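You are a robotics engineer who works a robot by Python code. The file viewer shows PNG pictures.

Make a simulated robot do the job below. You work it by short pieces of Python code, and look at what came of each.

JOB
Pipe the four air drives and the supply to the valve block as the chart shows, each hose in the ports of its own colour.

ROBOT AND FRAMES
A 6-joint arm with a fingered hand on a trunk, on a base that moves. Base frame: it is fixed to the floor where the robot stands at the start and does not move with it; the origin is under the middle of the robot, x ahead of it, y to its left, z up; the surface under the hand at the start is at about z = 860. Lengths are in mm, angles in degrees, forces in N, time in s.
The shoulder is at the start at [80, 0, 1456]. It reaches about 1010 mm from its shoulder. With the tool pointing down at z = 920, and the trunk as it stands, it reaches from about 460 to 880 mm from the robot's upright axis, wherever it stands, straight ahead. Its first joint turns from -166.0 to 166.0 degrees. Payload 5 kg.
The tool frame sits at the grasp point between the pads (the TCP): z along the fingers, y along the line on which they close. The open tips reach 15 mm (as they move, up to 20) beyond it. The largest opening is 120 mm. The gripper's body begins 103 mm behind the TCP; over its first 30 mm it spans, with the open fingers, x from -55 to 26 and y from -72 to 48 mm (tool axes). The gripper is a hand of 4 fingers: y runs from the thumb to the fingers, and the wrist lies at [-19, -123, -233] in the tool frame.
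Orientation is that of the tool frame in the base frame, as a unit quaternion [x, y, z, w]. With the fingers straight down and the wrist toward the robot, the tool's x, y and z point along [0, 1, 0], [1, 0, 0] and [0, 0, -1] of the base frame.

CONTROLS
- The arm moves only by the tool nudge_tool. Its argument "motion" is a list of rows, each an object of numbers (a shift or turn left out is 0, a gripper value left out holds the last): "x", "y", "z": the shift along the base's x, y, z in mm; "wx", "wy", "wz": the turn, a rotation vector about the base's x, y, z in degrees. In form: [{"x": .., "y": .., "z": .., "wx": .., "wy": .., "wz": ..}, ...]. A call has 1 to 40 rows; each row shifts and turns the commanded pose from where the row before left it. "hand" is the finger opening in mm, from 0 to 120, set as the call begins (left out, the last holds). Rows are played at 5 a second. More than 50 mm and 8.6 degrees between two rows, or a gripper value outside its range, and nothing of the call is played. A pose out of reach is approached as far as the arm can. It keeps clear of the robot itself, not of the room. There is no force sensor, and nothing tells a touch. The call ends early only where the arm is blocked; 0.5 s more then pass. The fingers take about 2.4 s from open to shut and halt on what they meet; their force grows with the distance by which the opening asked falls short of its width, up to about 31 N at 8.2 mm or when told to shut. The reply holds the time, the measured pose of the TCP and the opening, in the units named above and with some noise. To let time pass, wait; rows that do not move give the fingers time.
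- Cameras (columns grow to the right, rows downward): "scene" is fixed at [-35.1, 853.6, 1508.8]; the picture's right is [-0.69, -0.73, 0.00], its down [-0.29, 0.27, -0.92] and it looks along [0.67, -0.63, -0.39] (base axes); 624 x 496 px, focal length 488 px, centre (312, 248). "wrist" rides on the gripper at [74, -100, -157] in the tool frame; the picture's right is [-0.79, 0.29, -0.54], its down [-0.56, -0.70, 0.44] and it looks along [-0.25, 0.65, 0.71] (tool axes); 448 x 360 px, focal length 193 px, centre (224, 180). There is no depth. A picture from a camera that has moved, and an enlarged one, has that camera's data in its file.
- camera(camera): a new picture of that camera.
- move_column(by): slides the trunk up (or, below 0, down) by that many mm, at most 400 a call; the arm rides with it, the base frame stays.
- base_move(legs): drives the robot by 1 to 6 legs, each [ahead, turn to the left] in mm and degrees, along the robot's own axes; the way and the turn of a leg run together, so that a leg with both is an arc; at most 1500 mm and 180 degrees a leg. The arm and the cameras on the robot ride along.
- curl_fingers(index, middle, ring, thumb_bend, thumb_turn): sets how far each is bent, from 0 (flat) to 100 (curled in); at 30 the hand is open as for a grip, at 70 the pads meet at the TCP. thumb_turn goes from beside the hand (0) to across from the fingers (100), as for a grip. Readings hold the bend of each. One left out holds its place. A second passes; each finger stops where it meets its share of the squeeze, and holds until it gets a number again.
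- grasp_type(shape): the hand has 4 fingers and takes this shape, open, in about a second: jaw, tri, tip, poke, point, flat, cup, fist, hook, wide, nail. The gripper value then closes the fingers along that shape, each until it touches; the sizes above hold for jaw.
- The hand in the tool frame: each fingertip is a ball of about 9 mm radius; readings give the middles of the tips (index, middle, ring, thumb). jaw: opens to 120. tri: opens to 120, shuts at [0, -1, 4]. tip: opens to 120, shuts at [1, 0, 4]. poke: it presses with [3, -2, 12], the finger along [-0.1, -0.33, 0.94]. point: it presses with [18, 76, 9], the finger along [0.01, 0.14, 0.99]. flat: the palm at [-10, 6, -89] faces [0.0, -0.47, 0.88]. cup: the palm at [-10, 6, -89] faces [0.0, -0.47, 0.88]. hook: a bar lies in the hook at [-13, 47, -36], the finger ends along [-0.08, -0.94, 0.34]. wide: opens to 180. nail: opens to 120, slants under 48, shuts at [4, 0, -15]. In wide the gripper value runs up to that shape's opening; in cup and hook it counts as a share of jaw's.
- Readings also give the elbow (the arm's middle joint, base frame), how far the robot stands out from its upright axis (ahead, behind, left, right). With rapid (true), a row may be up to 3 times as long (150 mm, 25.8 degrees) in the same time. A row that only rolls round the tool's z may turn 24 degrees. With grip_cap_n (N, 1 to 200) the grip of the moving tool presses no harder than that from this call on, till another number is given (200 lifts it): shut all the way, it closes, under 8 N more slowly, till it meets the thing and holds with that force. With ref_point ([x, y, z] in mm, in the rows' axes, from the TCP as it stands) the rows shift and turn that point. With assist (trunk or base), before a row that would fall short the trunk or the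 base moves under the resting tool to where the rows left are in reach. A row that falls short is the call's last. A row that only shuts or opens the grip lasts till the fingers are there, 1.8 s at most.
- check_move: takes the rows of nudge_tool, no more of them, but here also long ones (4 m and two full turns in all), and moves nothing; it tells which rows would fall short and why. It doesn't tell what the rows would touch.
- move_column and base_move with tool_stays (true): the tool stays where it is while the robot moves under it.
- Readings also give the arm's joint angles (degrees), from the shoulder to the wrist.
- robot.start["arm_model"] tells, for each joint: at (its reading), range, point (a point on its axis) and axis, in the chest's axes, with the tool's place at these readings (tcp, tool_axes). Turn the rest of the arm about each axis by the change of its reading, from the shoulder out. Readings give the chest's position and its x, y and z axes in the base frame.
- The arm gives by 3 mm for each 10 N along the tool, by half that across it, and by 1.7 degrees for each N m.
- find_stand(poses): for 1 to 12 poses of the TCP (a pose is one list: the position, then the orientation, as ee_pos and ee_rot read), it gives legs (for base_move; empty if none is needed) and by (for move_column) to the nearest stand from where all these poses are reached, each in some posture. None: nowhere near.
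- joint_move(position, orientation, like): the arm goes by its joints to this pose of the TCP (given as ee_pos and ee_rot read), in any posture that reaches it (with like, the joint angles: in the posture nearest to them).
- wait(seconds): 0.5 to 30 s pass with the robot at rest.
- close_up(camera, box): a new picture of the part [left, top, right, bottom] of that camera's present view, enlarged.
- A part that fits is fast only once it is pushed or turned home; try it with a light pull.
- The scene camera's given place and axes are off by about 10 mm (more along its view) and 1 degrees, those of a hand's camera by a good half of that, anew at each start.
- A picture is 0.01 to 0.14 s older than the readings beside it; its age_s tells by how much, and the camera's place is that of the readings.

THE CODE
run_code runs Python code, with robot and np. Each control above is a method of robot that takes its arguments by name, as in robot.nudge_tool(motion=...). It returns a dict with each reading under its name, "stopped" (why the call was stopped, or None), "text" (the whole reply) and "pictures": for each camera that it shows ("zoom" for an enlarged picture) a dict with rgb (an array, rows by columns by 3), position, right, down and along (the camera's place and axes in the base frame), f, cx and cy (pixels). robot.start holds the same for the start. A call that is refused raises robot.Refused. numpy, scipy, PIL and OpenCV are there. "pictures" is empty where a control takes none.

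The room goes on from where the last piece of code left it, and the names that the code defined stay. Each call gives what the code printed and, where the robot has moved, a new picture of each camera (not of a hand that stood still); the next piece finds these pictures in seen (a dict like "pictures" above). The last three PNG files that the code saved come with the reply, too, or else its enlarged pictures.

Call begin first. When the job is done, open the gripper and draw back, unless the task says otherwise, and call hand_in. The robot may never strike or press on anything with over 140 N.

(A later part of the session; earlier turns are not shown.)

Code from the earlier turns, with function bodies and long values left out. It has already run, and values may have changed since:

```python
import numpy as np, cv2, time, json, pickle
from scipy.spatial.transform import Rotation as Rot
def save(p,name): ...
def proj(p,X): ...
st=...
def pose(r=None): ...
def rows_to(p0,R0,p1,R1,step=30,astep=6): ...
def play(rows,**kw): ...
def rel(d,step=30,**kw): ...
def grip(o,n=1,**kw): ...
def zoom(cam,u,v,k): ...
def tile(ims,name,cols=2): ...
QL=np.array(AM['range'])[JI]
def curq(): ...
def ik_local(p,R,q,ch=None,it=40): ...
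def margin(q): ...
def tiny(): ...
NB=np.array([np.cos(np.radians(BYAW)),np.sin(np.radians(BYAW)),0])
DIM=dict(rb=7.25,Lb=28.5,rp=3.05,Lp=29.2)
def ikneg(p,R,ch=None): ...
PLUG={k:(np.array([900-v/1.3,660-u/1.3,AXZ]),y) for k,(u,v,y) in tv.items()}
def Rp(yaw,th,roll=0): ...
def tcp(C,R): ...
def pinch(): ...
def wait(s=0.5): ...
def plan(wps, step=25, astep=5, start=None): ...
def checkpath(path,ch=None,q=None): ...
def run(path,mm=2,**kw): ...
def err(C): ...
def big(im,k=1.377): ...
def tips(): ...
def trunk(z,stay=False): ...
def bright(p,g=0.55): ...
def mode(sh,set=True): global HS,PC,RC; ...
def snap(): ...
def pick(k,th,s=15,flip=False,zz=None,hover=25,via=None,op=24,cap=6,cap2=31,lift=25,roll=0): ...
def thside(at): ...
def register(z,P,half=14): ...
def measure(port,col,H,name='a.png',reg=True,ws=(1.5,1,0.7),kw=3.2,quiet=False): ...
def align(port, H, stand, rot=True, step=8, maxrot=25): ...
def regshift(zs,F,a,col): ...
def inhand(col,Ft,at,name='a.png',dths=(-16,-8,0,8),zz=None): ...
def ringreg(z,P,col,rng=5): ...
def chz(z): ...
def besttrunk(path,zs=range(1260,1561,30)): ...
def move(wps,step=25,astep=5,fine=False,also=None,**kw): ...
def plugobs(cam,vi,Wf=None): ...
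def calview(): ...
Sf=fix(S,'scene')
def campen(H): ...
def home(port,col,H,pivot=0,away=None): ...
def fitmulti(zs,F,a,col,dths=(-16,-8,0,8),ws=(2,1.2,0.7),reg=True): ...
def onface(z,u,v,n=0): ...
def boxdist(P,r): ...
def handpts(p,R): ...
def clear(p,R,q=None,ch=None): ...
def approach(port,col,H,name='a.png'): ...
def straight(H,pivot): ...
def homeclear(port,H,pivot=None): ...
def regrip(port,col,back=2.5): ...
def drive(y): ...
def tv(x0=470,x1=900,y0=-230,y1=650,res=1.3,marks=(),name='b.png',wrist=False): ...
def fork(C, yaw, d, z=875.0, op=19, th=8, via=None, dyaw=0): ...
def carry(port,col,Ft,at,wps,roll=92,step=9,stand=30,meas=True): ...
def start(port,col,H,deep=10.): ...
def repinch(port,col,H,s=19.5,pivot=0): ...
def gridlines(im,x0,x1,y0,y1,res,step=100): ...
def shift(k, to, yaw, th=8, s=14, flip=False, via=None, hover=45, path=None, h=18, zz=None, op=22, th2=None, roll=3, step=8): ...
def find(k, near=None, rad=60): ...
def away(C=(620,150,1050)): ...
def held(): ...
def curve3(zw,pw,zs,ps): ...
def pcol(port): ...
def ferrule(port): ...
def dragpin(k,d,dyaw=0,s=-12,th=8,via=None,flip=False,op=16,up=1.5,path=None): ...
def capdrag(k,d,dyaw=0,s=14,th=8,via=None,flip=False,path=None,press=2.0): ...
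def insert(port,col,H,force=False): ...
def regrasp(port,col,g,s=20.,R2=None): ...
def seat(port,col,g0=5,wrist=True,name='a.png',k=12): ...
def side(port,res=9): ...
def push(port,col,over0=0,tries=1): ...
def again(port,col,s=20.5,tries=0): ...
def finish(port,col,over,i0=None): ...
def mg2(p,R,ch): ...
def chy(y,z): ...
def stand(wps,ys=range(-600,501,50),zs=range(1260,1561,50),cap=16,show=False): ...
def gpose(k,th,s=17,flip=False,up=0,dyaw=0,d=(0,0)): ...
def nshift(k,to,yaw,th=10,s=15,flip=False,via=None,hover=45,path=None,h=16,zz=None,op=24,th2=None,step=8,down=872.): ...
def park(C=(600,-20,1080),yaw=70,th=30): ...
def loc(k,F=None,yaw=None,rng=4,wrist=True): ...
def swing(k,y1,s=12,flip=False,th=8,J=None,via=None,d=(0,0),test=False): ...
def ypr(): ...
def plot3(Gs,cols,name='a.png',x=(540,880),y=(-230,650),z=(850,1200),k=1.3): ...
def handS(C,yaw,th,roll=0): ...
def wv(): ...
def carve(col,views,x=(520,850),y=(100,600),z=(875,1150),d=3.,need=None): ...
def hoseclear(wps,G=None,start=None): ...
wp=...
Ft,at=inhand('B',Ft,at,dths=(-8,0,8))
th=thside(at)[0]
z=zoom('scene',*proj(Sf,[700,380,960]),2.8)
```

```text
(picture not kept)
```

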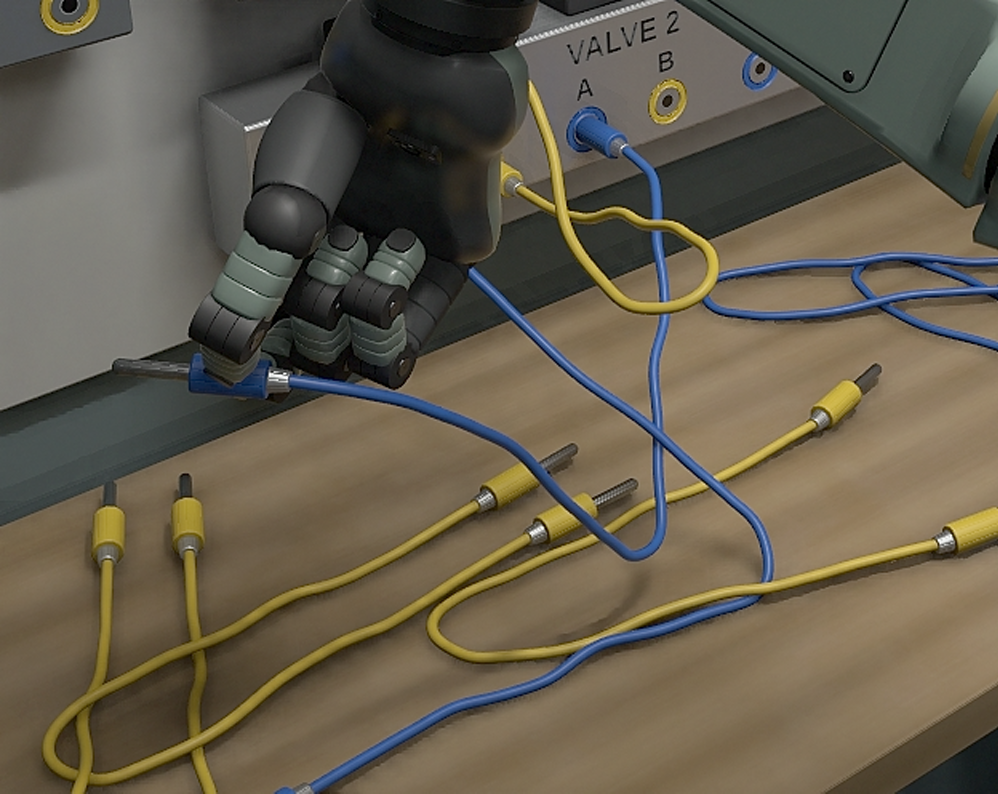

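```python
tiny()
H=carry('TA','B',Ft,at,[([720,540,1115],15,75)],roll=92)
```

```text
open 5.2 idx [5.1, 10.5, -13.7] thumb [2.7, -15.8, -17.5]
TA tip(n,l,z) [-27.8   3.1   1.7] dir [-5.8  4. ] th/side [21.8 -7.1] s -15.3 off [-2.4 -0.5  5.8] d [-0.1  0.3  0.5] hole True True [43, 54] [46, 63]
at 1473 s; pictures: scene, wrist, t.png, a.png
```

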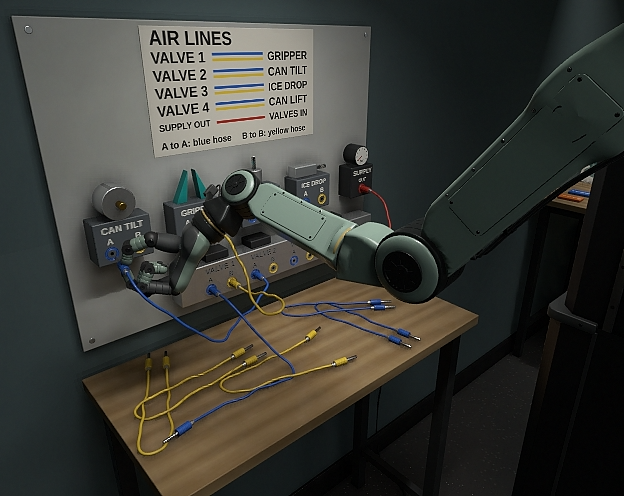

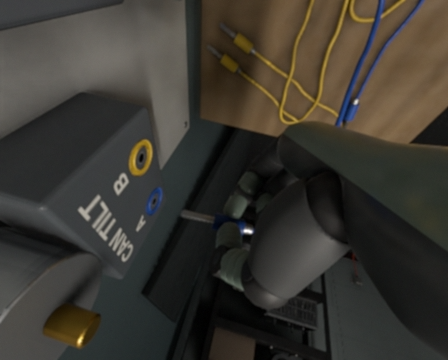

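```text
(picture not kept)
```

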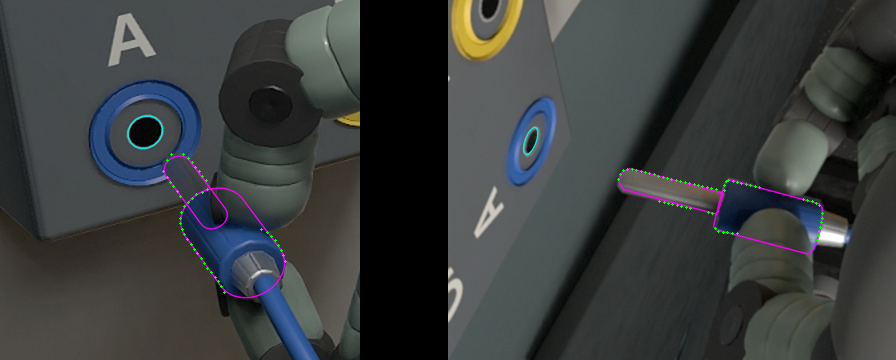

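```python
tiny()
src='''
def clears(port,H):
    p,R=pose();o=[]
    for g in (19,12,0):
        P_,r=handpts(p+NB*(29-H['T'][0]-g),R);d=boxdist(P_,r);o.append((g,round(d[-4:].min()),round(d[:-4].min())))
    print(o,[(v,homeclear(port,H,v)[0]) for v in (0,4,8,12,16)],curq())
'''
open('libD.py','a').write(src);exec(src)
H=approach('TA','B',H);clears('TA',H)
```

```text
TA tip(n,l,z) [-2.6 -0.3  0.6] dir [0.6 0.6] th/side [23.  -9.2] s -15.1 off [-3.2 -0.6  7.2] d [-0.3 -0.5 -1. ] hole True True [44, 54] [47, 65]
TA tip(n,l,z) [-2.5 -0.3  0.4] dir [0.6 0.4] th/side [23.  -8.9] s -15.2 off [-3.1 -0.7  7.1] d [-0.3 -0.4 -1. ] hole True True [43, 50] [47, 65]
clear (-18.3, -0.6)
[(19, 2, 19), (12, -5, 12), (0, -17, 0)] [(0, -9.8), (4, 1.6), (8, 13.0), (12, 24.3), (16, 35.4)] [ 83.5  39.9  55.7  47.7 -76.5 119.4]
at 1481 s; pictures: scene, wrist, t.png, a.png
```

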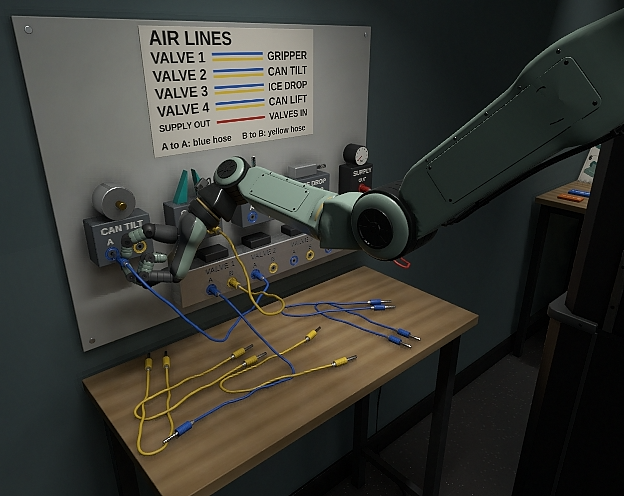

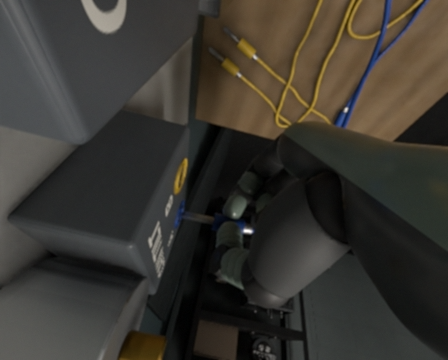

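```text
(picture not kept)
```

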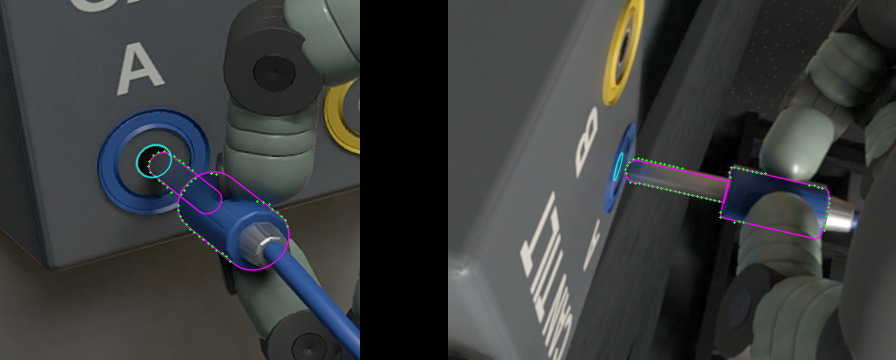

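```python
tiny()
src='''
def rollpin(port,H,deg):
    p,R=pose();T=H['F']+H['a']*DIM['Lp'];C=p+R.apply(T);n=int(abs(deg)/2.5)+1;path=[]
    for s in np.linspace(0,1,n+1)[1:]:
        Rs=Rot.from_rotvec(NB*np.radians(deg*s))*R;path.append((C-Rs.apply(T),Rs))
    run(path);wait();st.e=None
def bestroll(port,H,g=9,degs=range(-30,21,5)):
    p,R=pose();T=H['F']+H['a']*DIM['Lp'];C=p+R.apply(T)+NB*(29-H['T'][0]-g);o=[]
    for d in degs:
        Rs=Rot.from_rotvec(NB*np.radians(d))*R;P_,r=handpts(C-Rs.apply(T),Rs);o.append((d,round(boxdist(P_,r)[-4:].min())))
    return o
'''
open('libD.py','a').write(src);exec(src)
print(bestroll('TA',H))
rollpin('TA',H,-15);H=measure('TA','B',H,dths=(0,),name=None);H=approach('TA','B',H);clears('TA',H)
```

```text
[(-30, 29), (-25, 29), (-20, 13), (-15, -2), (-10, -8), (-5, -8), (0, -8), (5, -8), (10, -16), (15, -20), (20, -20)]
TA tip(n,l,z) [-2.1 -0.4 -0.4] dir [ 0.1 -0.5] th/side [22.8 -8.1] s -16.5 off [-2.9 -0.4  6.7] d [-0.3  0.1 -0.5] hole True True [42, 61] [45, 75]
TA tip(n,l,z) [-2.1 -0.7 -0.3] dir [ 0.  -0.1] th/side [22.6 -8.3] s -16.6 off [-2.8 -0.2  6.7] d [-0.4  0.  -0.5] hole True True [42, 62] [45, 71]
clear (-7.6, 0.9)
[(19, 6, 21), (12, 0, 14), (0, -7, 2)] [(0, -2.7), (4, 5.8), (8, 16.0), (12, 26.9), (16, 37.9)] [ 79.8  41.3  61.   31.3 -82.3 126.2]
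at 1484 s; pictures: scene, wrist, t.png, a.png
```

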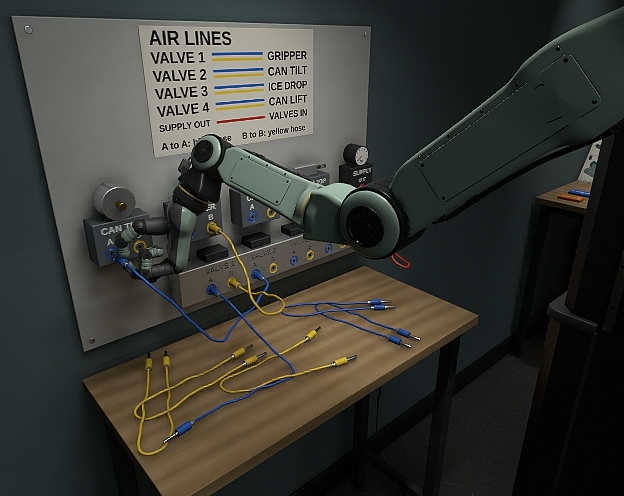

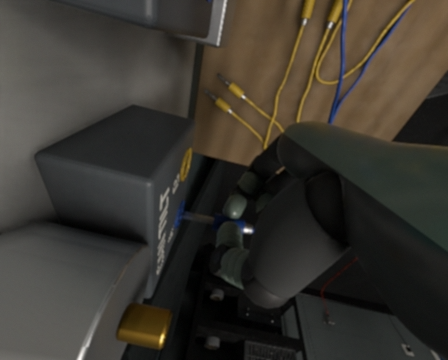

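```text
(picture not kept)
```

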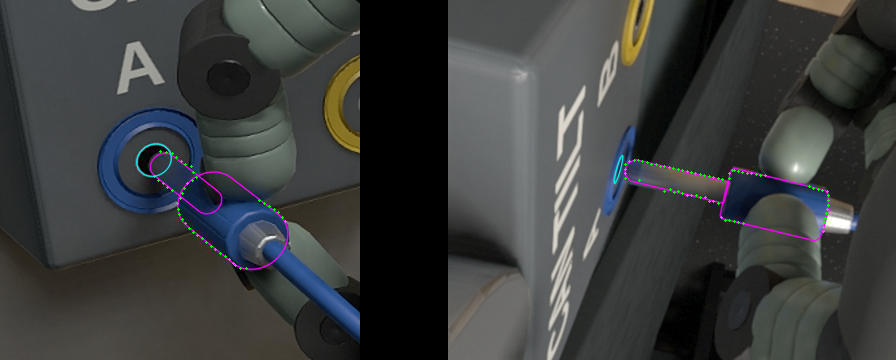

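```python
tiny()
rollpin('TA',H,-8);H=measure('TA','B',H,dths=(0,),name=None);H=approach('TA','B',H);clears('TA',H)
start('TA','B',H);g=seat('TA','B',st.g)
```

```text
TA tip(n,l,z) [-1.8 -0.4 -0.4] dir [ 0.3 -1. ] th/side [22.9 -7.9] s -16.4 off [-2.2  1.4  5.7] d [-0.6  0.3 -0.3] hole True True [38, 59] [39, 68]
TA tip(n,l,z) [-0.5  0.2 -0.3] dir [ 0.4 -0.6] th/side [22.9 -8.3] s -18.1 off [-2.6 -0.   6.2] d [-1.   0.2 -0.5] hole True True [34, 55] [44, 64]
clear (20.8, 2.0)
[(19, 27, 21), (12, 24, 14), (0, 21, 2)] [(0, 24.0), (4, 27.5), (8, 33.5), (12, 41.3), (16, 50.2)] [ 77.5  43.3  60.9  22.8 -85.6 128.2]
out 22.0 q3.3 pn -35.5; out 15.2 q3.4 pn -26.5; over 7.2
Traceback (most recent call last):
  File "code161", line 3, in <module>
    start('TA','B',H);g=seat('TA','B',st.g)
    ~~~~~^^^^^^^^^^^^
Stop: shallow
at 1491 s; pictures: scene, wrist, t.png, a.png
```

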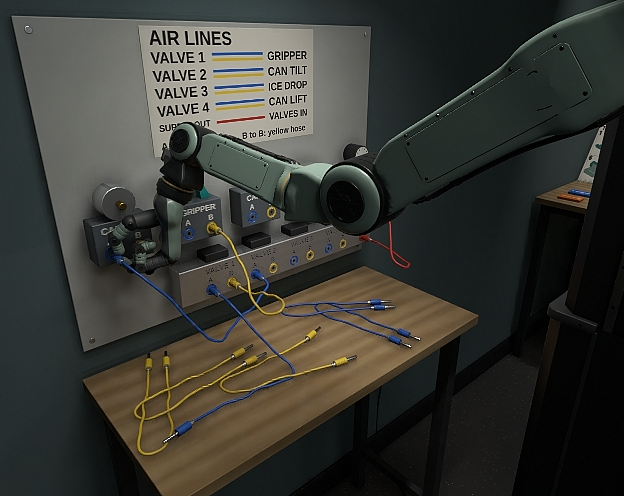

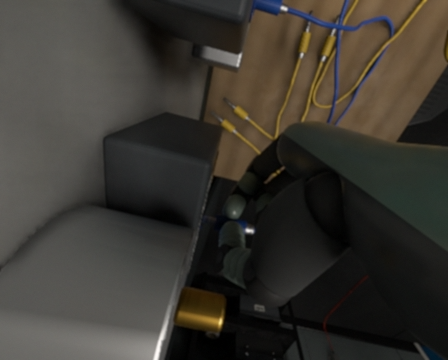

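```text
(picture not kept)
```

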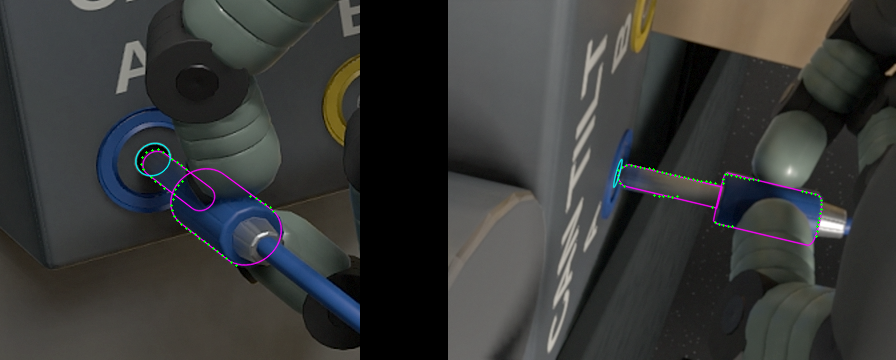

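```python
tiny()
tips();g=seat('TA','B',st.g)
```

```text
open 1.4 idx [4.6, 10.9, -12.2] thumb [1.1, -12.8, -18.4]
out 15.3 q3.4 pn -26.5;
at 1491 s; pictures: t.png, a.png
```

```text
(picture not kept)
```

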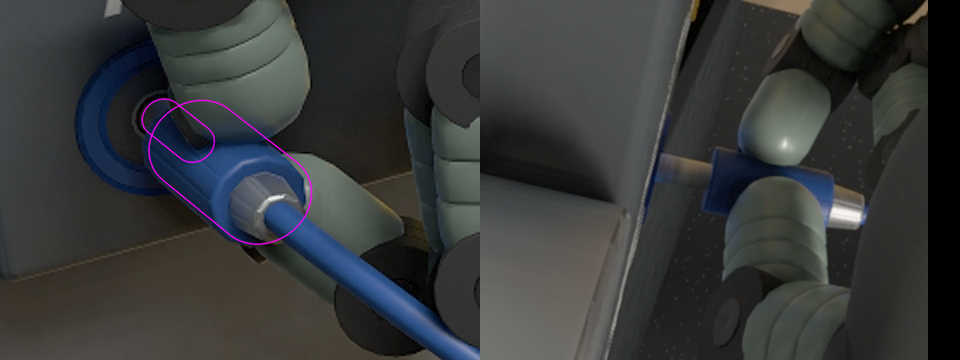

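```python
tiny()
rel(-NB*2);grip(23,3);wait();g=seat('TA','B',14,name=None,wrist=False)
if g<19:
    R2=pose()[1]*Rot.from_rotvec(straight(H,0))
    regrasp('TA','B',g,s=20.5,R2=R2);st.e=None
    push('TA','B')
```

```text
out 16.4 q3.4 pn -27.1; in port: gap 13.1 dir [-0.3  0.4] [35, 44]
open 7.9 idx [5.3, 11.8, -15.0] thumb [3.1, -14.3, -16.8]
out 15.6 q3.4 pn -32.7; clearance at home: camera 28 fingers 5
out 9.7 q3.3 pn -27.0; out 2.6 q3.3 pn -17.7; out 2.6 q3.3 pn -17.6; over 14.0
out 2.0 q3.3 pn -14.9; clearance at home: camera 27 fingers 7
out 1.4 q3.4 pn -19.6; out 1.6 q3.3 pn -17.7; over 13.0
out 1.5 q3.3 pn -15.3; clearance at home: camera 27 fingers 8
out 1.5 q3.6 pn -20.0; over 9.5
out -0.1 q3.5 pn -22.3; out 1.3 q3.3 pn -59.4; DONE ['IN', 'SO', 'V1A', 'V1B', 'GB', 'V2A', 'TA']
at 1535 s; pictures: scene, wrist, t.png, a.png
```

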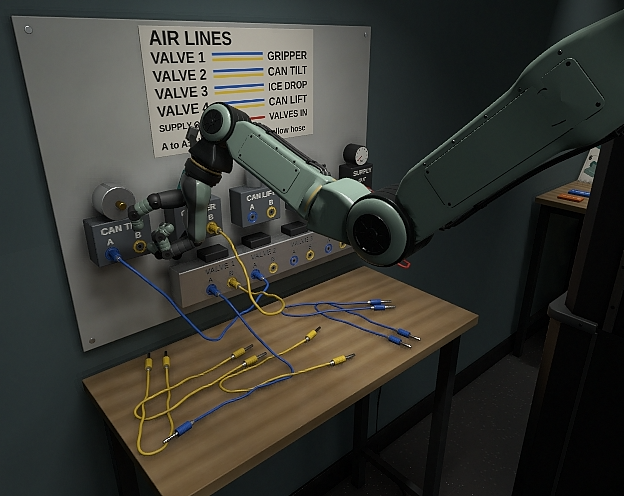

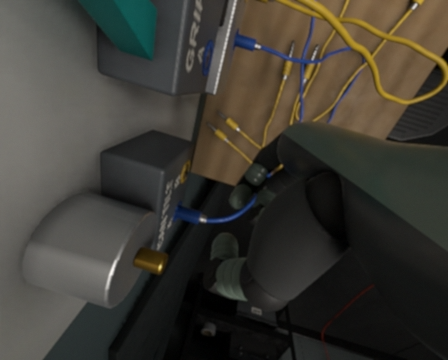

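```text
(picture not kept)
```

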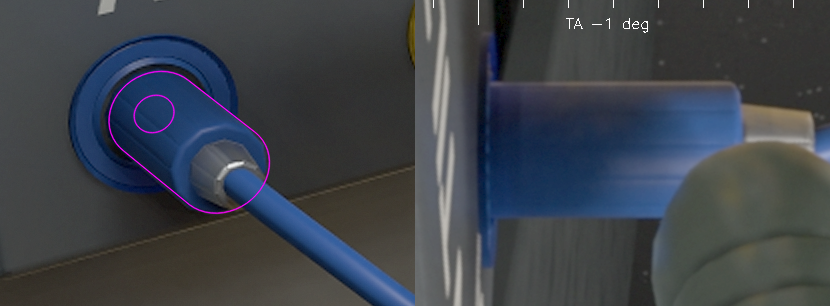

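```python
tiny()
p=pinch();e=ypr();print(p,e)
wp=[([680,500,1200],0,25,70),([540,430,1150],35,28,40),([490,300,1060],65,30,5),([500,180,1040],70,30,0)]
print(hoseclear(wp),checkpath(plan(wp)))
move(wp,step=30,astep=7)
tv(450,900,50,650,2.0)
z=zoom('scene',*proj(Sf,[700,330,900]),3);save(big(bright(z,0.7),1.6),'a.png')
```

```text
[ 793.5  500.3 1178.2] [-4.6 19.7 69.2]
53 {'m': -0.2, 'j': 8.3, 'cz': 170, 'cx': 68, 'q': array([  78.9,   13.5,  119.6,   10.6, -115.2,   97.9])}
Traceback (most recent call last):
  File "code164", line 5, in <module>
    move(wp,step=30,astep=7)
    ~~~~^^^^^^^^^^^^^^^^^^^^
Stop: path not ok {'m': -0.1, 'j': 11.5, 'cz': 170, 'cx': 74, 'q': array([  78.9,   12.3,  121. ,    9.6, -115.1,   95.1])}
at 1535 s; pictures: t.png
```

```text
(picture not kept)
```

```python
tiny()
wp=[([680,500,1200],0,30,75),([540,420,1140],30,40,65),([490,300,1060],60,38,25),([500,180,1040],70,30,0)]
print(hoseclear(wp),checkpath(plan(wp)))
move(wp,step=30,astep=7)
tv(450,900,50,650,2.0)
z=zoom('scene',*proj(Sf,[700,330,900]),3);save(big(bright(z,0.7),1.6),'a.png')
```

```text
49 {'m': 8.9, 'j': 7.5, 'cz': 170, 'cx': 68, 'q': array([  91.6,    3.3,  121.4,   29.2, -106.1,  100.1])}
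at 1540 s; pictures: scene, wrist, t.png, b.png, a.png
```

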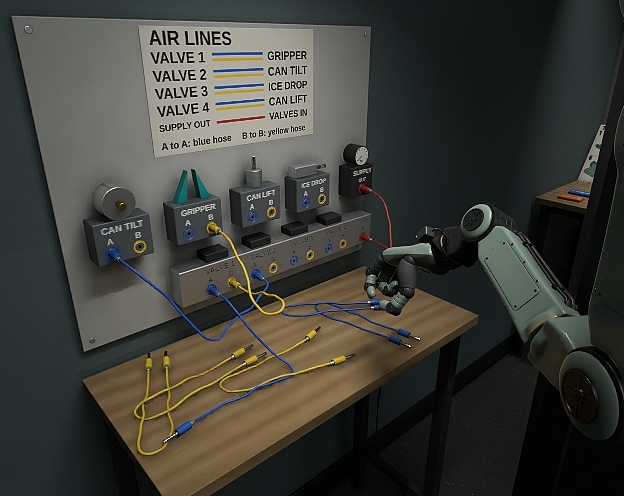

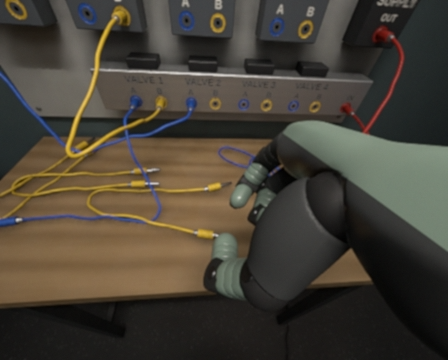

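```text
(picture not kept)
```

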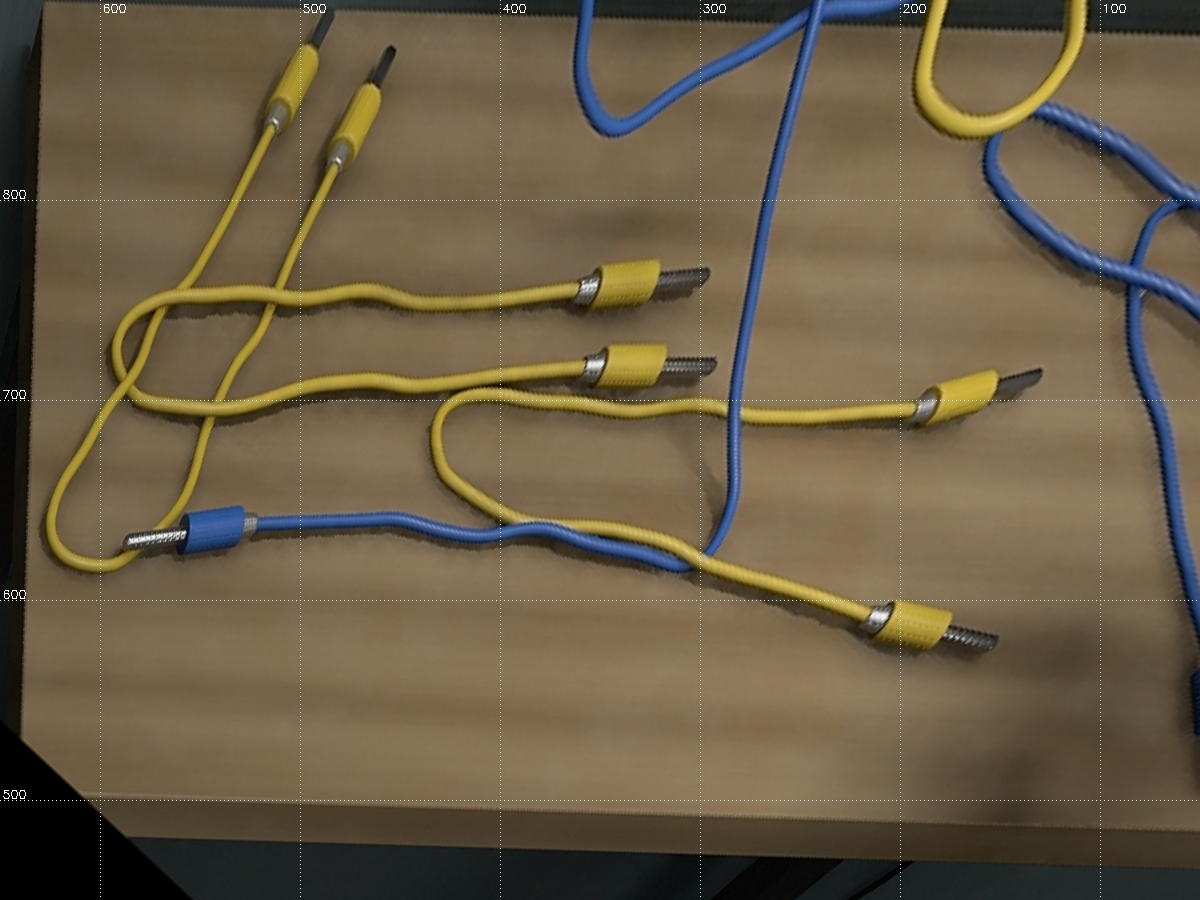

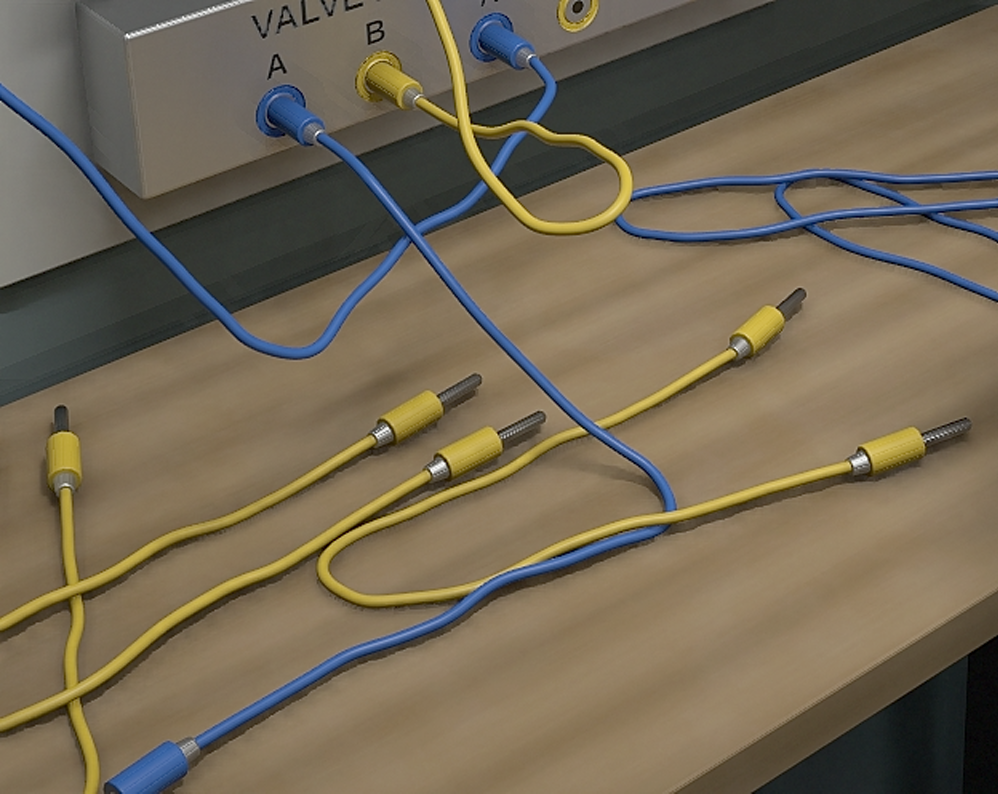

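```python
tiny()
move([([560,150,1000],90,25,0)])
tile(loc('Y4a',(706,155),-70),'a.png')
th=18
wp=[gpose('Y4a',th,flip=True,up=50),gpose('Y4a',th,flip=True),(np.array([660,150,900.]),75,th,0),(np.array([590,170,900.]),30,th,0),(np.array([540,232,880.]),-10,th,0)]
print(PLUG['Y4a'],stand(wp,show=True),hoseclear(wp))
```

```text
Traceback (most recent call last):
  File "code166", line 2, in <module>
    move([([560,150,1000],90,25,0)])
    ~~~~^^^^^^^^^^^^^^^^^^^^^^^^^^^^
Stop: t: 1541.7
ee_pos: [549.1, 159.9, 993.8]
ee_rot: [0.733, 0.641, 0.174, -0.145]
opening: 29.6
shape: nail
bend: [71.0, 93.0, 95.0, 48.0, 100.0]
fingertips: [[3.0, 23.7, -14.5], [-10.8, -5.3, -55.5], [-32.7, -8.9, -65.4], [2.6, -24.9, -15.7]]
joint angles: [123.8, 2.7, 0.0, 100.3, 37.5, -78.1, -18.6]
elbow: [133.2, 255.9, 1155.3]
out of reach, approached as far as the arm can: row 4 (row 4: the arm would meet the robot's body; short by 3.0 mm and 1.0 degrees)
joints allow a turn about the tool's z of: [100.0, 0.0]
trunk travel left (down, up): [-839.0, 1.0]
robot x, y, heading: [81.9, 208.2, 88.3]
stands out: [296.0, 296.0, 338.0, 541.0]
chest position: [83.1, 209.1, 1559.0]
chest axes: [[0.0292, 0.9996, 0.0002], [-0.9996, 0.0292, 0.0006], [0.0006, -0.0002, 1.0]]
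at 1542 s; pictures: scene, wrist, t.png
```

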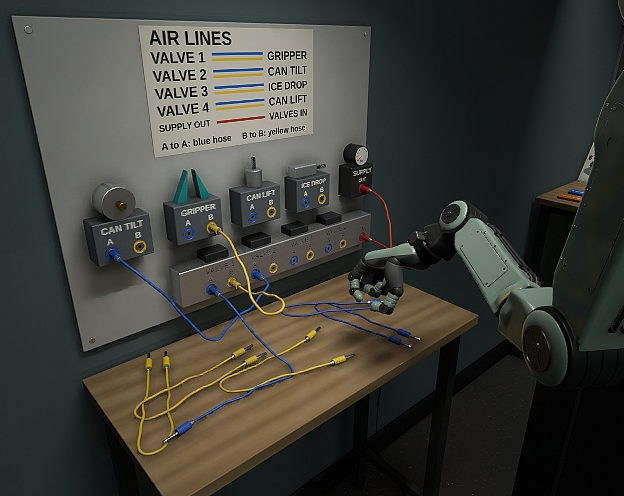

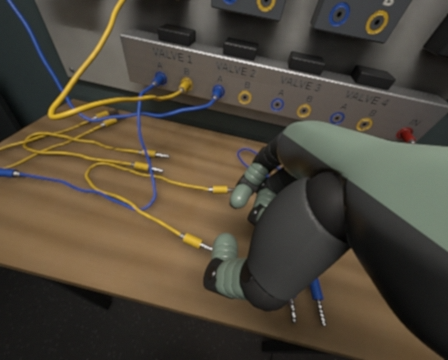

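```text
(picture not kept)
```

```python
tiny()
src='''
def checkpath(path,ch=None,q=None):
    q=curq() if q is None else q;m=1e9;j=0;cz=cx=1e9;q10=q[0]
    for p,R in path:
        q2,ok=ik_local(p,R,q,ch)
        if not ok: return dict(m=-99,j=99,cz=0,cx=0,at=p)
        j=max(j,np.abs(q2-q).max());q=q2;mq=margin(q)
        if q[1]<35 and q[0]>max(122,q10+0.5): mq=min(mq,1)
        if mq<m: m=mq;qm=q
        a,b=clear(p,R,q,ch);cz=min(cz,a);cx=min(cx,b)
    return dict(m=round(m,1),j=round(float(j),1),cz=round(cz),cx=round(cx),q=qm)
def yy(k,y): F,_=PLUG[k];PLUG[k]=(F,y+(_-y+180)%360-180)
'''
open('libD.py','a').write(src);exec(src)
drive(120)
move([([600,180,990],85,22,0)])
tile(loc('Y4a',(706,155),-70),'a.png');yy('Y4a',290)
th=18
wp=[gpose('Y4a',th,flip=True,up=50),gpose('Y4a',th,flip=True),(np.array([660,150,900.]),75,th,0),(np.array([590,170,900.]),30,th,0),(np.array([540,232,880.]),-10,th,0)]
print(PLUG['Y4a'],stand(wp,show=True),hoseclear(wp))
```

```text
base [79.4, 122.1, 1559.7] 88.6 None
Y4a [698.8 163.  868. ] [-74.7  -0.4] {'n': [24, 79], 'N': [25, 79], 'med': [0.08, 0.1], 'reg': 0.75}
[(-250, 1360, 0), (-200, 1460, 11), (-150, 1510, 12), (-100, 1560, 11), (-50, 1560, 18), (0, 1560, 17), (50, 1560, 18), (100, 1560, 20), (150, 1560, 22), (200, 1460, 14), (250, 1360, 7), (120, 1560, 21)]
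(array([698.8, 163. , 868. ]), np.float64(285.2512323314871)) (121, 1560, 21.7) -5
at 1546 s; pictures: scene, wrist, t.png, a.png
```

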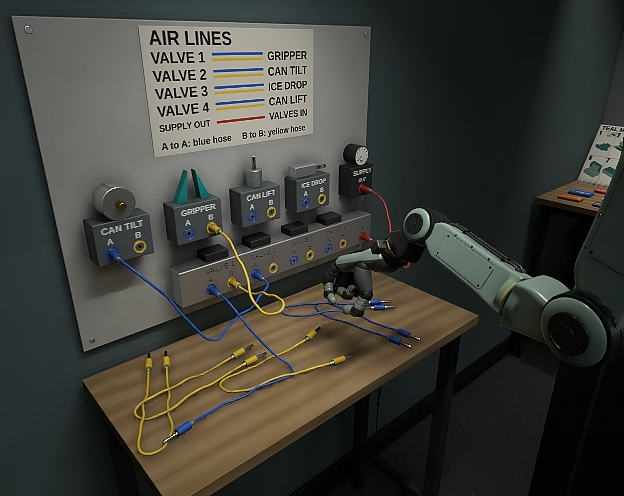

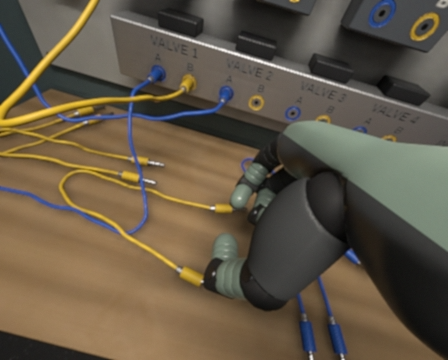

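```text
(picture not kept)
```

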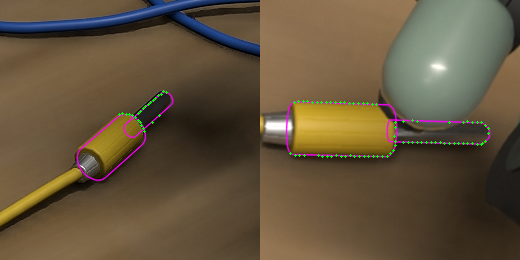

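```python
tiny()
th=26
wp=[gpose('Y4a',th,flip=True,up=50),gpose('Y4a',th,flip=True),(np.array([660,150,900.]),75,th,0),(np.array([590,170,900.]),30,th,0),(np.array([540,232,880.]),-10,th,0)]
print(hoseclear(wp),checkpath(plan(wp)))
nshift('Y4a',(540,232),168,th=th,flip=True,path=[(660,150,255),(590,170,210)],h=28,zz=869)
p=pinch();move([(p+[-25,-20,60],10,30,0),([540,150,1010],70,28,0)],step=30,astep=7)
tv(450,900,50,650,2.0)
```

```text
11 {'m': 25.9, 'j': 13.1, 'cz': 0, 'cx': 79, 'q': array([ 62.8,   6.5,  73.5, -44.4, -89.1, 141.6])}
pick err [-0.3  1.3  0.7] open 9.2 idx [5.4, 11.6, -15.2] thumb [4.4, -16.8, -17.4]
open 5.5 idx [6.3, 10.0, -13.9] thumb [2.7, -15.0, -16.5]
open 5.7 idx [3.5, 11.8, -14.3] thumb [4.0, -15.7, -17.3]
at 1575 s; pictures: scene, wrist, t.png, b.png
```

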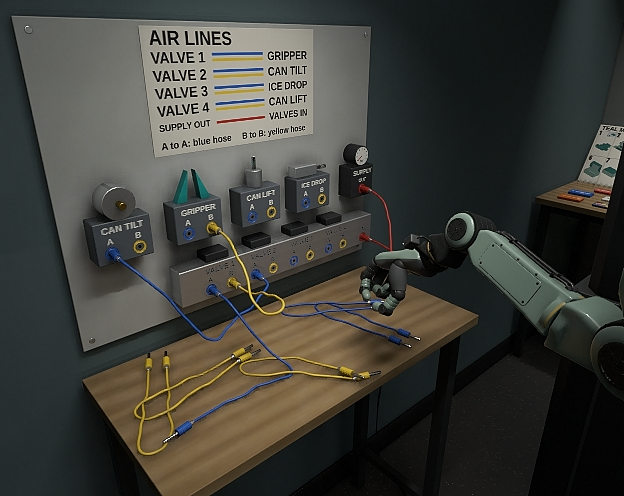

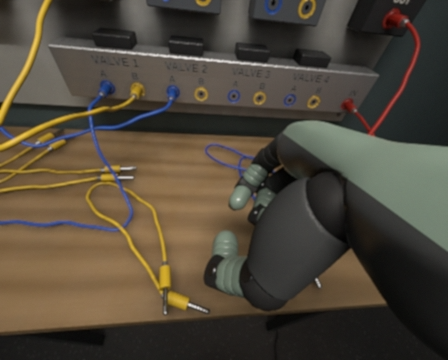

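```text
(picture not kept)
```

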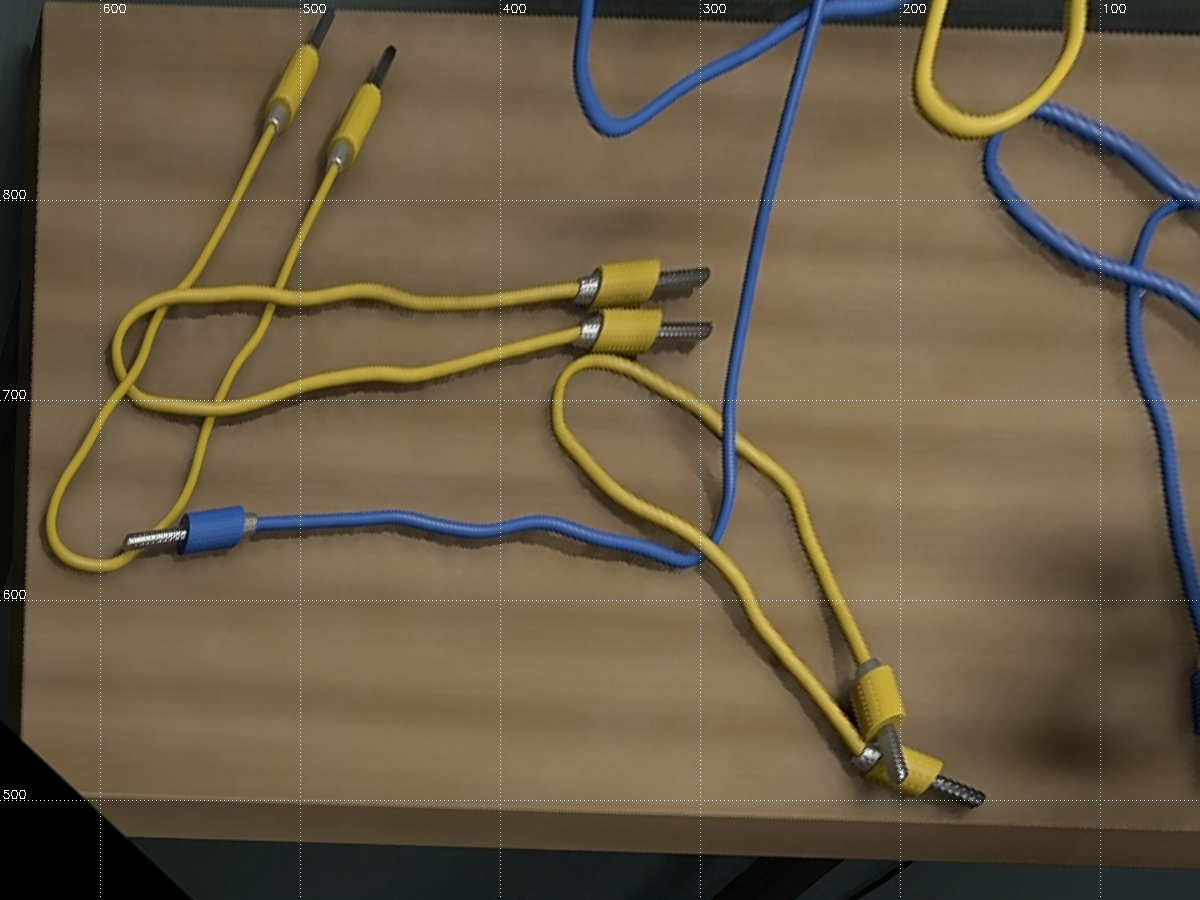

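```python
tiny()
drive(-50);mode('tip')
move([([560,200,990],130,20,0),([600,200,960],190,10,0)],step=30,astep=7)
im1=tv(470,740,120,400,2.2,wrist=True,name=None);im2=tv(470,740,120,400,2.2,name=None);tile([im1,im2],'b.png')
```

```text
base [74.8, -47.2, 1559.3] 88.3 None
at 1588 s; pictures: scene, wrist, t.png, b.png
```

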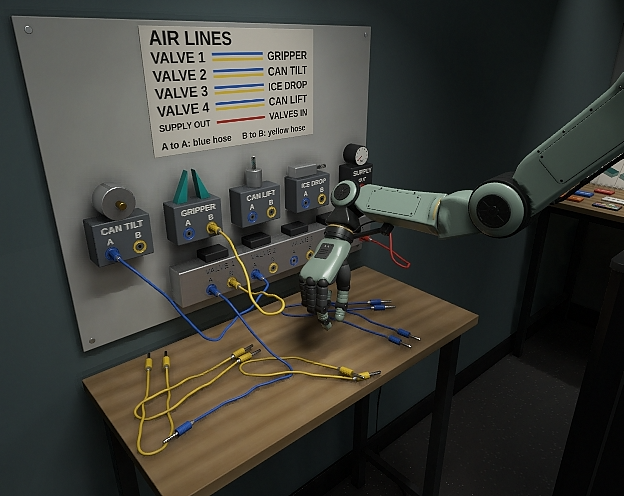

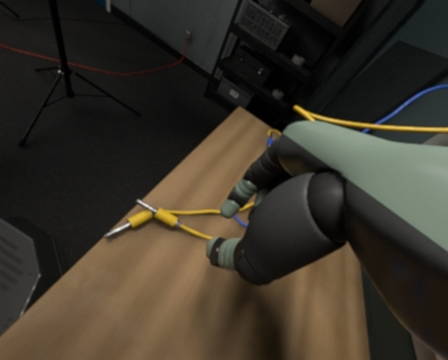

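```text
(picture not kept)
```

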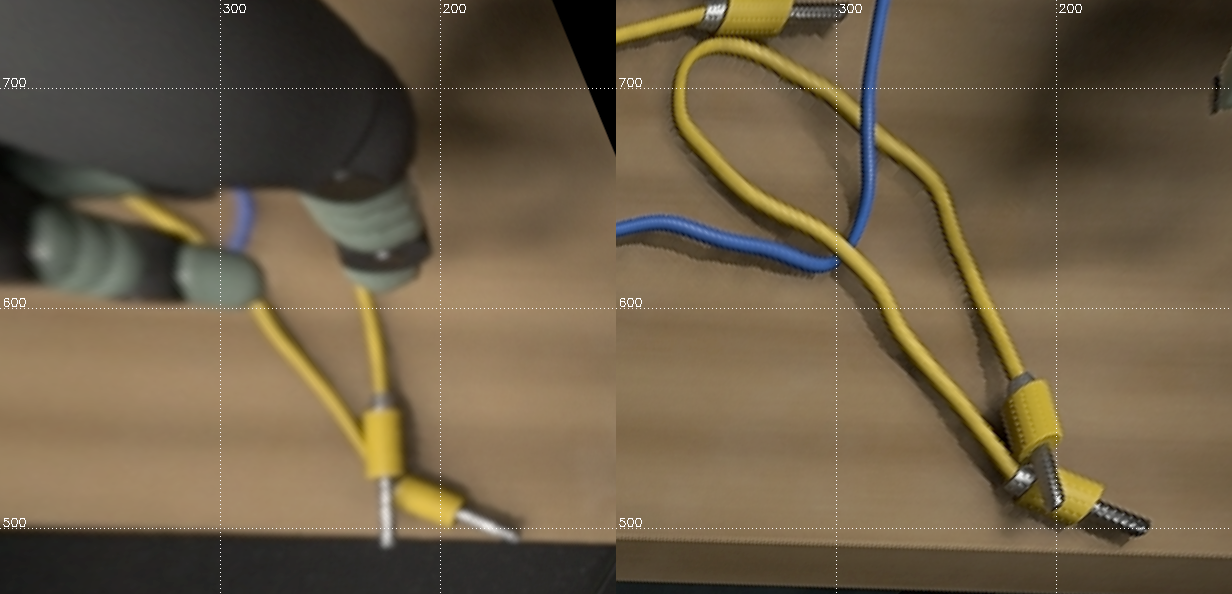

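```python
tiny()
src='''
def spread(C,yaw,op,d,th=10,z=870.,n=5,via=None):
    mode('tip');grip(0,3,grip_cap_n=3);C=np.array([C[0],C[1],z])
    move((via or [])+[(C+[0,0,40],yaw,th,0)]);move([(C+[0,0,16],yaw,th,0)],step=9)
    e=C-pinch();rel([e[0],e[1],0]);rel([0,0,e[2]],step=4);wait();print('spread err',pinch()-C,end=' ');tips()
    for i in range(n): play([dict(x=d[0]/n/2,y=d[1]/n/2)]*2,hand=op*(i+1)/n,grip_cap_n=31)
    wait(1);tips();rel([0,0,35],step=8);grip(24,2);wait()
'''
open('libD.py','a').write(src);exec(src)
spread((602,257),205,66,(-13,28))
move([([600,130,980],170,15,0)])
tv(450,900,50,650,2.0)
```

```text
trunk 1500 margin 11.8
spread err [-1.8 -1.8 11.5] open 0.0 idx [3.0, 4.7, 5.2] thumb [-0.5, -9.7, 3.8]
open 63.5 idx [0.7, 42.5, 4.9] thumb [0.9, -42.7, 2.6]
at 1608 s; pictures: scene, wrist, t.png, b.png
```

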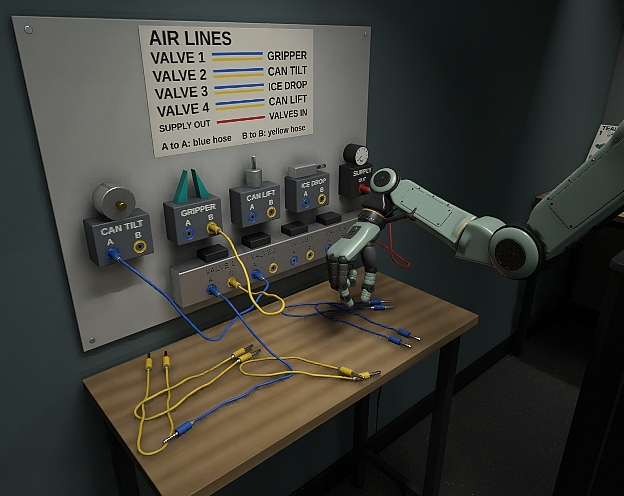

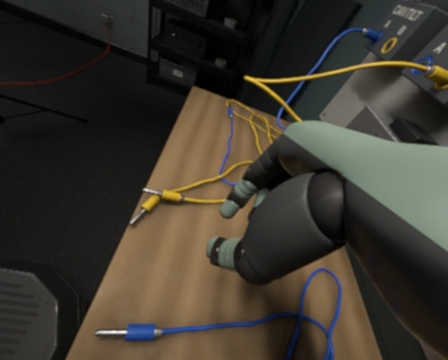

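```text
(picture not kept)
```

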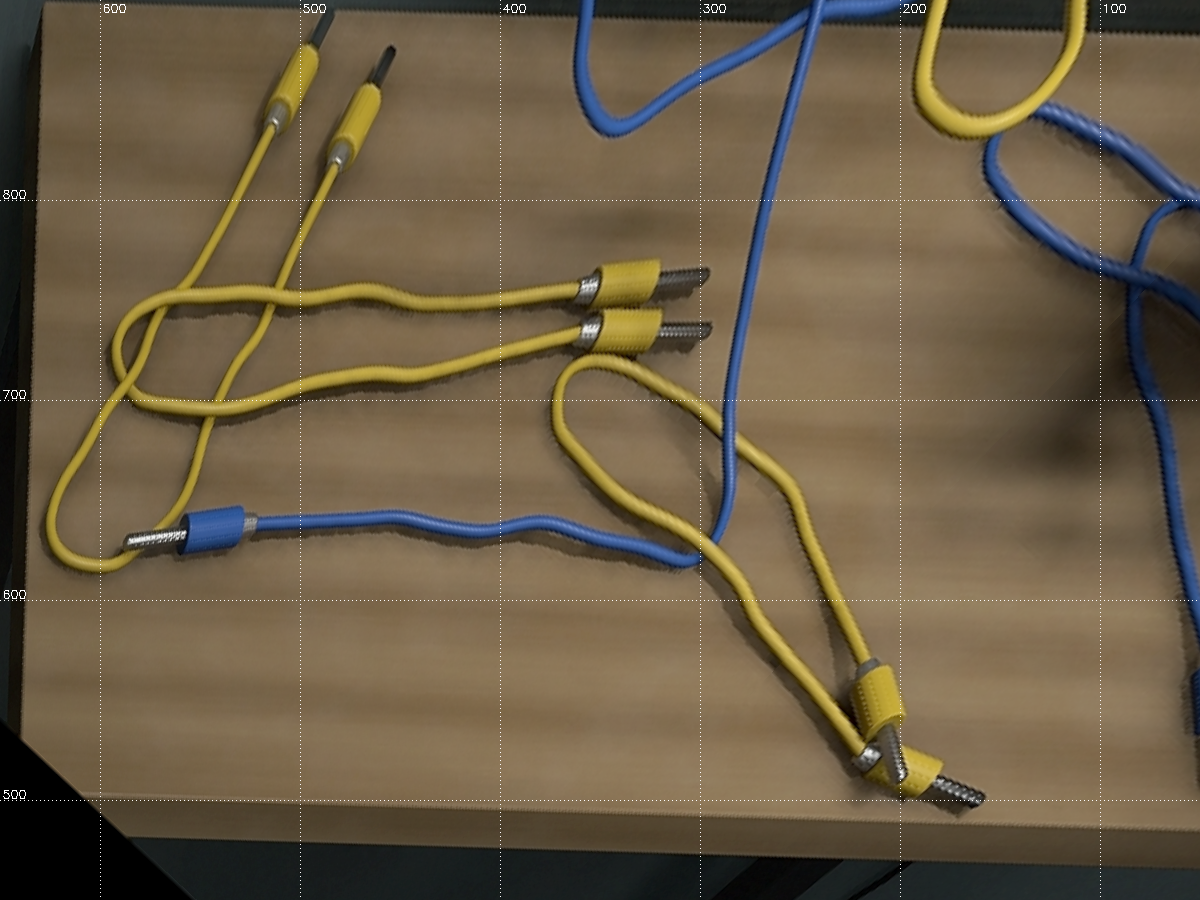

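```python
tiny()
R=Rp(205,10,0)
for z in (1400,1450,1500): print(z,[ikneg(tcp([602,257,zz],R),R,chz(z)) for zz in (886,870)])
print(QL,st.r['chest position'])
p0,R0=pose();rows=rows_to(p0,R0,tcp([602,257,870],R),R,45,8);print(robot.check_move(motion=[{k:float(v) for k,v in r.items()} for r in rows])['text'])
```

```text
1400 [array([  77.3,   41.8,   52.7,   39.1, -108. ,  -89. ]), array([  77.3,   42. ,   49.6,   38.5, -105.8,  -90.9])]
1450 [array([  77.3,   43.3,   41.5,   37.5, -100.3,  -95.2]), array([ 77.3,  44.4,  36.5,  37.2, -97.3, -97.6])]
1500 [None, None]
[[-164.  164.]
 [ -66.  124.]
 [   2.  147.]
 [-164.  164.]
 [-115.  115.]
 [-172.  172.]] [74.7, -46.8, 1499.1]
would fall short: row 5 (row 5: the arm is stretched; short by 9.0 mm and 2.0 degrees; the last pose is in reach with the trunk moved by -150.0 mm; with assist the robot looks for a place from which the rows are in reach)
fingertips at the last pose, as now bent (base frame): [[594.0, 280.0, 870.0], [626.0, 264.0, 925.0], [648.0, 268.0, 931.0], [611.0, 241.0, 870.0]]
at 1608 s; pictures: scene, wrist, t.png
```

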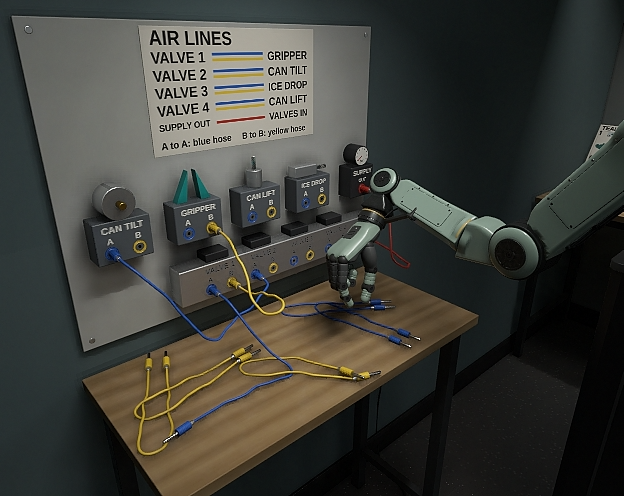

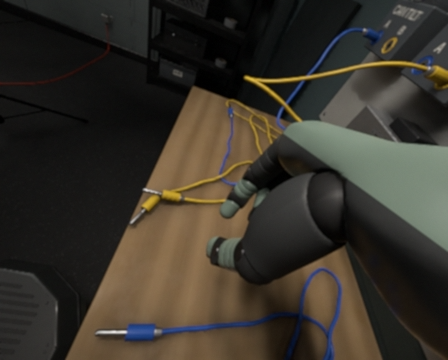

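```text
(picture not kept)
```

```python
tiny()
src='''
QL=QL.astype(float);QL[2,0]=26.
def upd(r):
    if 'ee_pos' in r: st.r=r
    if r.get('stopped'): print('STOPPED:',r['stopped'])
    if 'out of reach' in r.get('text',''): print('SHORT:',[l for l in r['text'].splitlines() if 'out of reach' in l])
    return r
'''
open('libD.py','a').write(src);exec(src)
trunk(1440,True)
spread((602,257),205,66,(-13,28),via=[([600,200,950],195,10,0)])
move([([600,130,980],170,15,0)])
tv(450,900,50,650,2.0)
```

```text
trunk 1500 margin 7.4
trunk 1470 margin 10.1
spread err [-0.   0.3  1.5] open 0.1 idx [3.7, 4.6, 5.5] thumb [0.5, -11.4, 4.0]
open 65.4 idx [-0.2, 41.6, 4.5] thumb [0.0, -44.3, 4.5]
at 1635 s; pictures: scene, wrist, t.png, b.png
```

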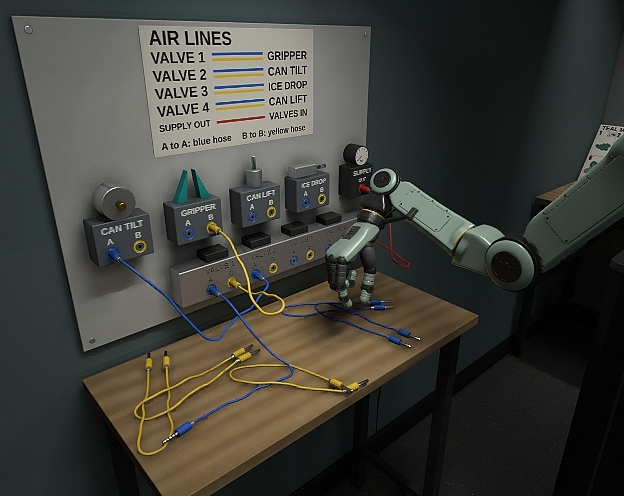

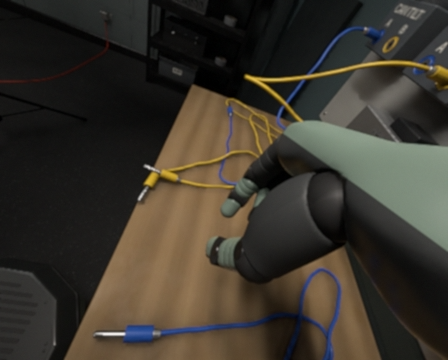

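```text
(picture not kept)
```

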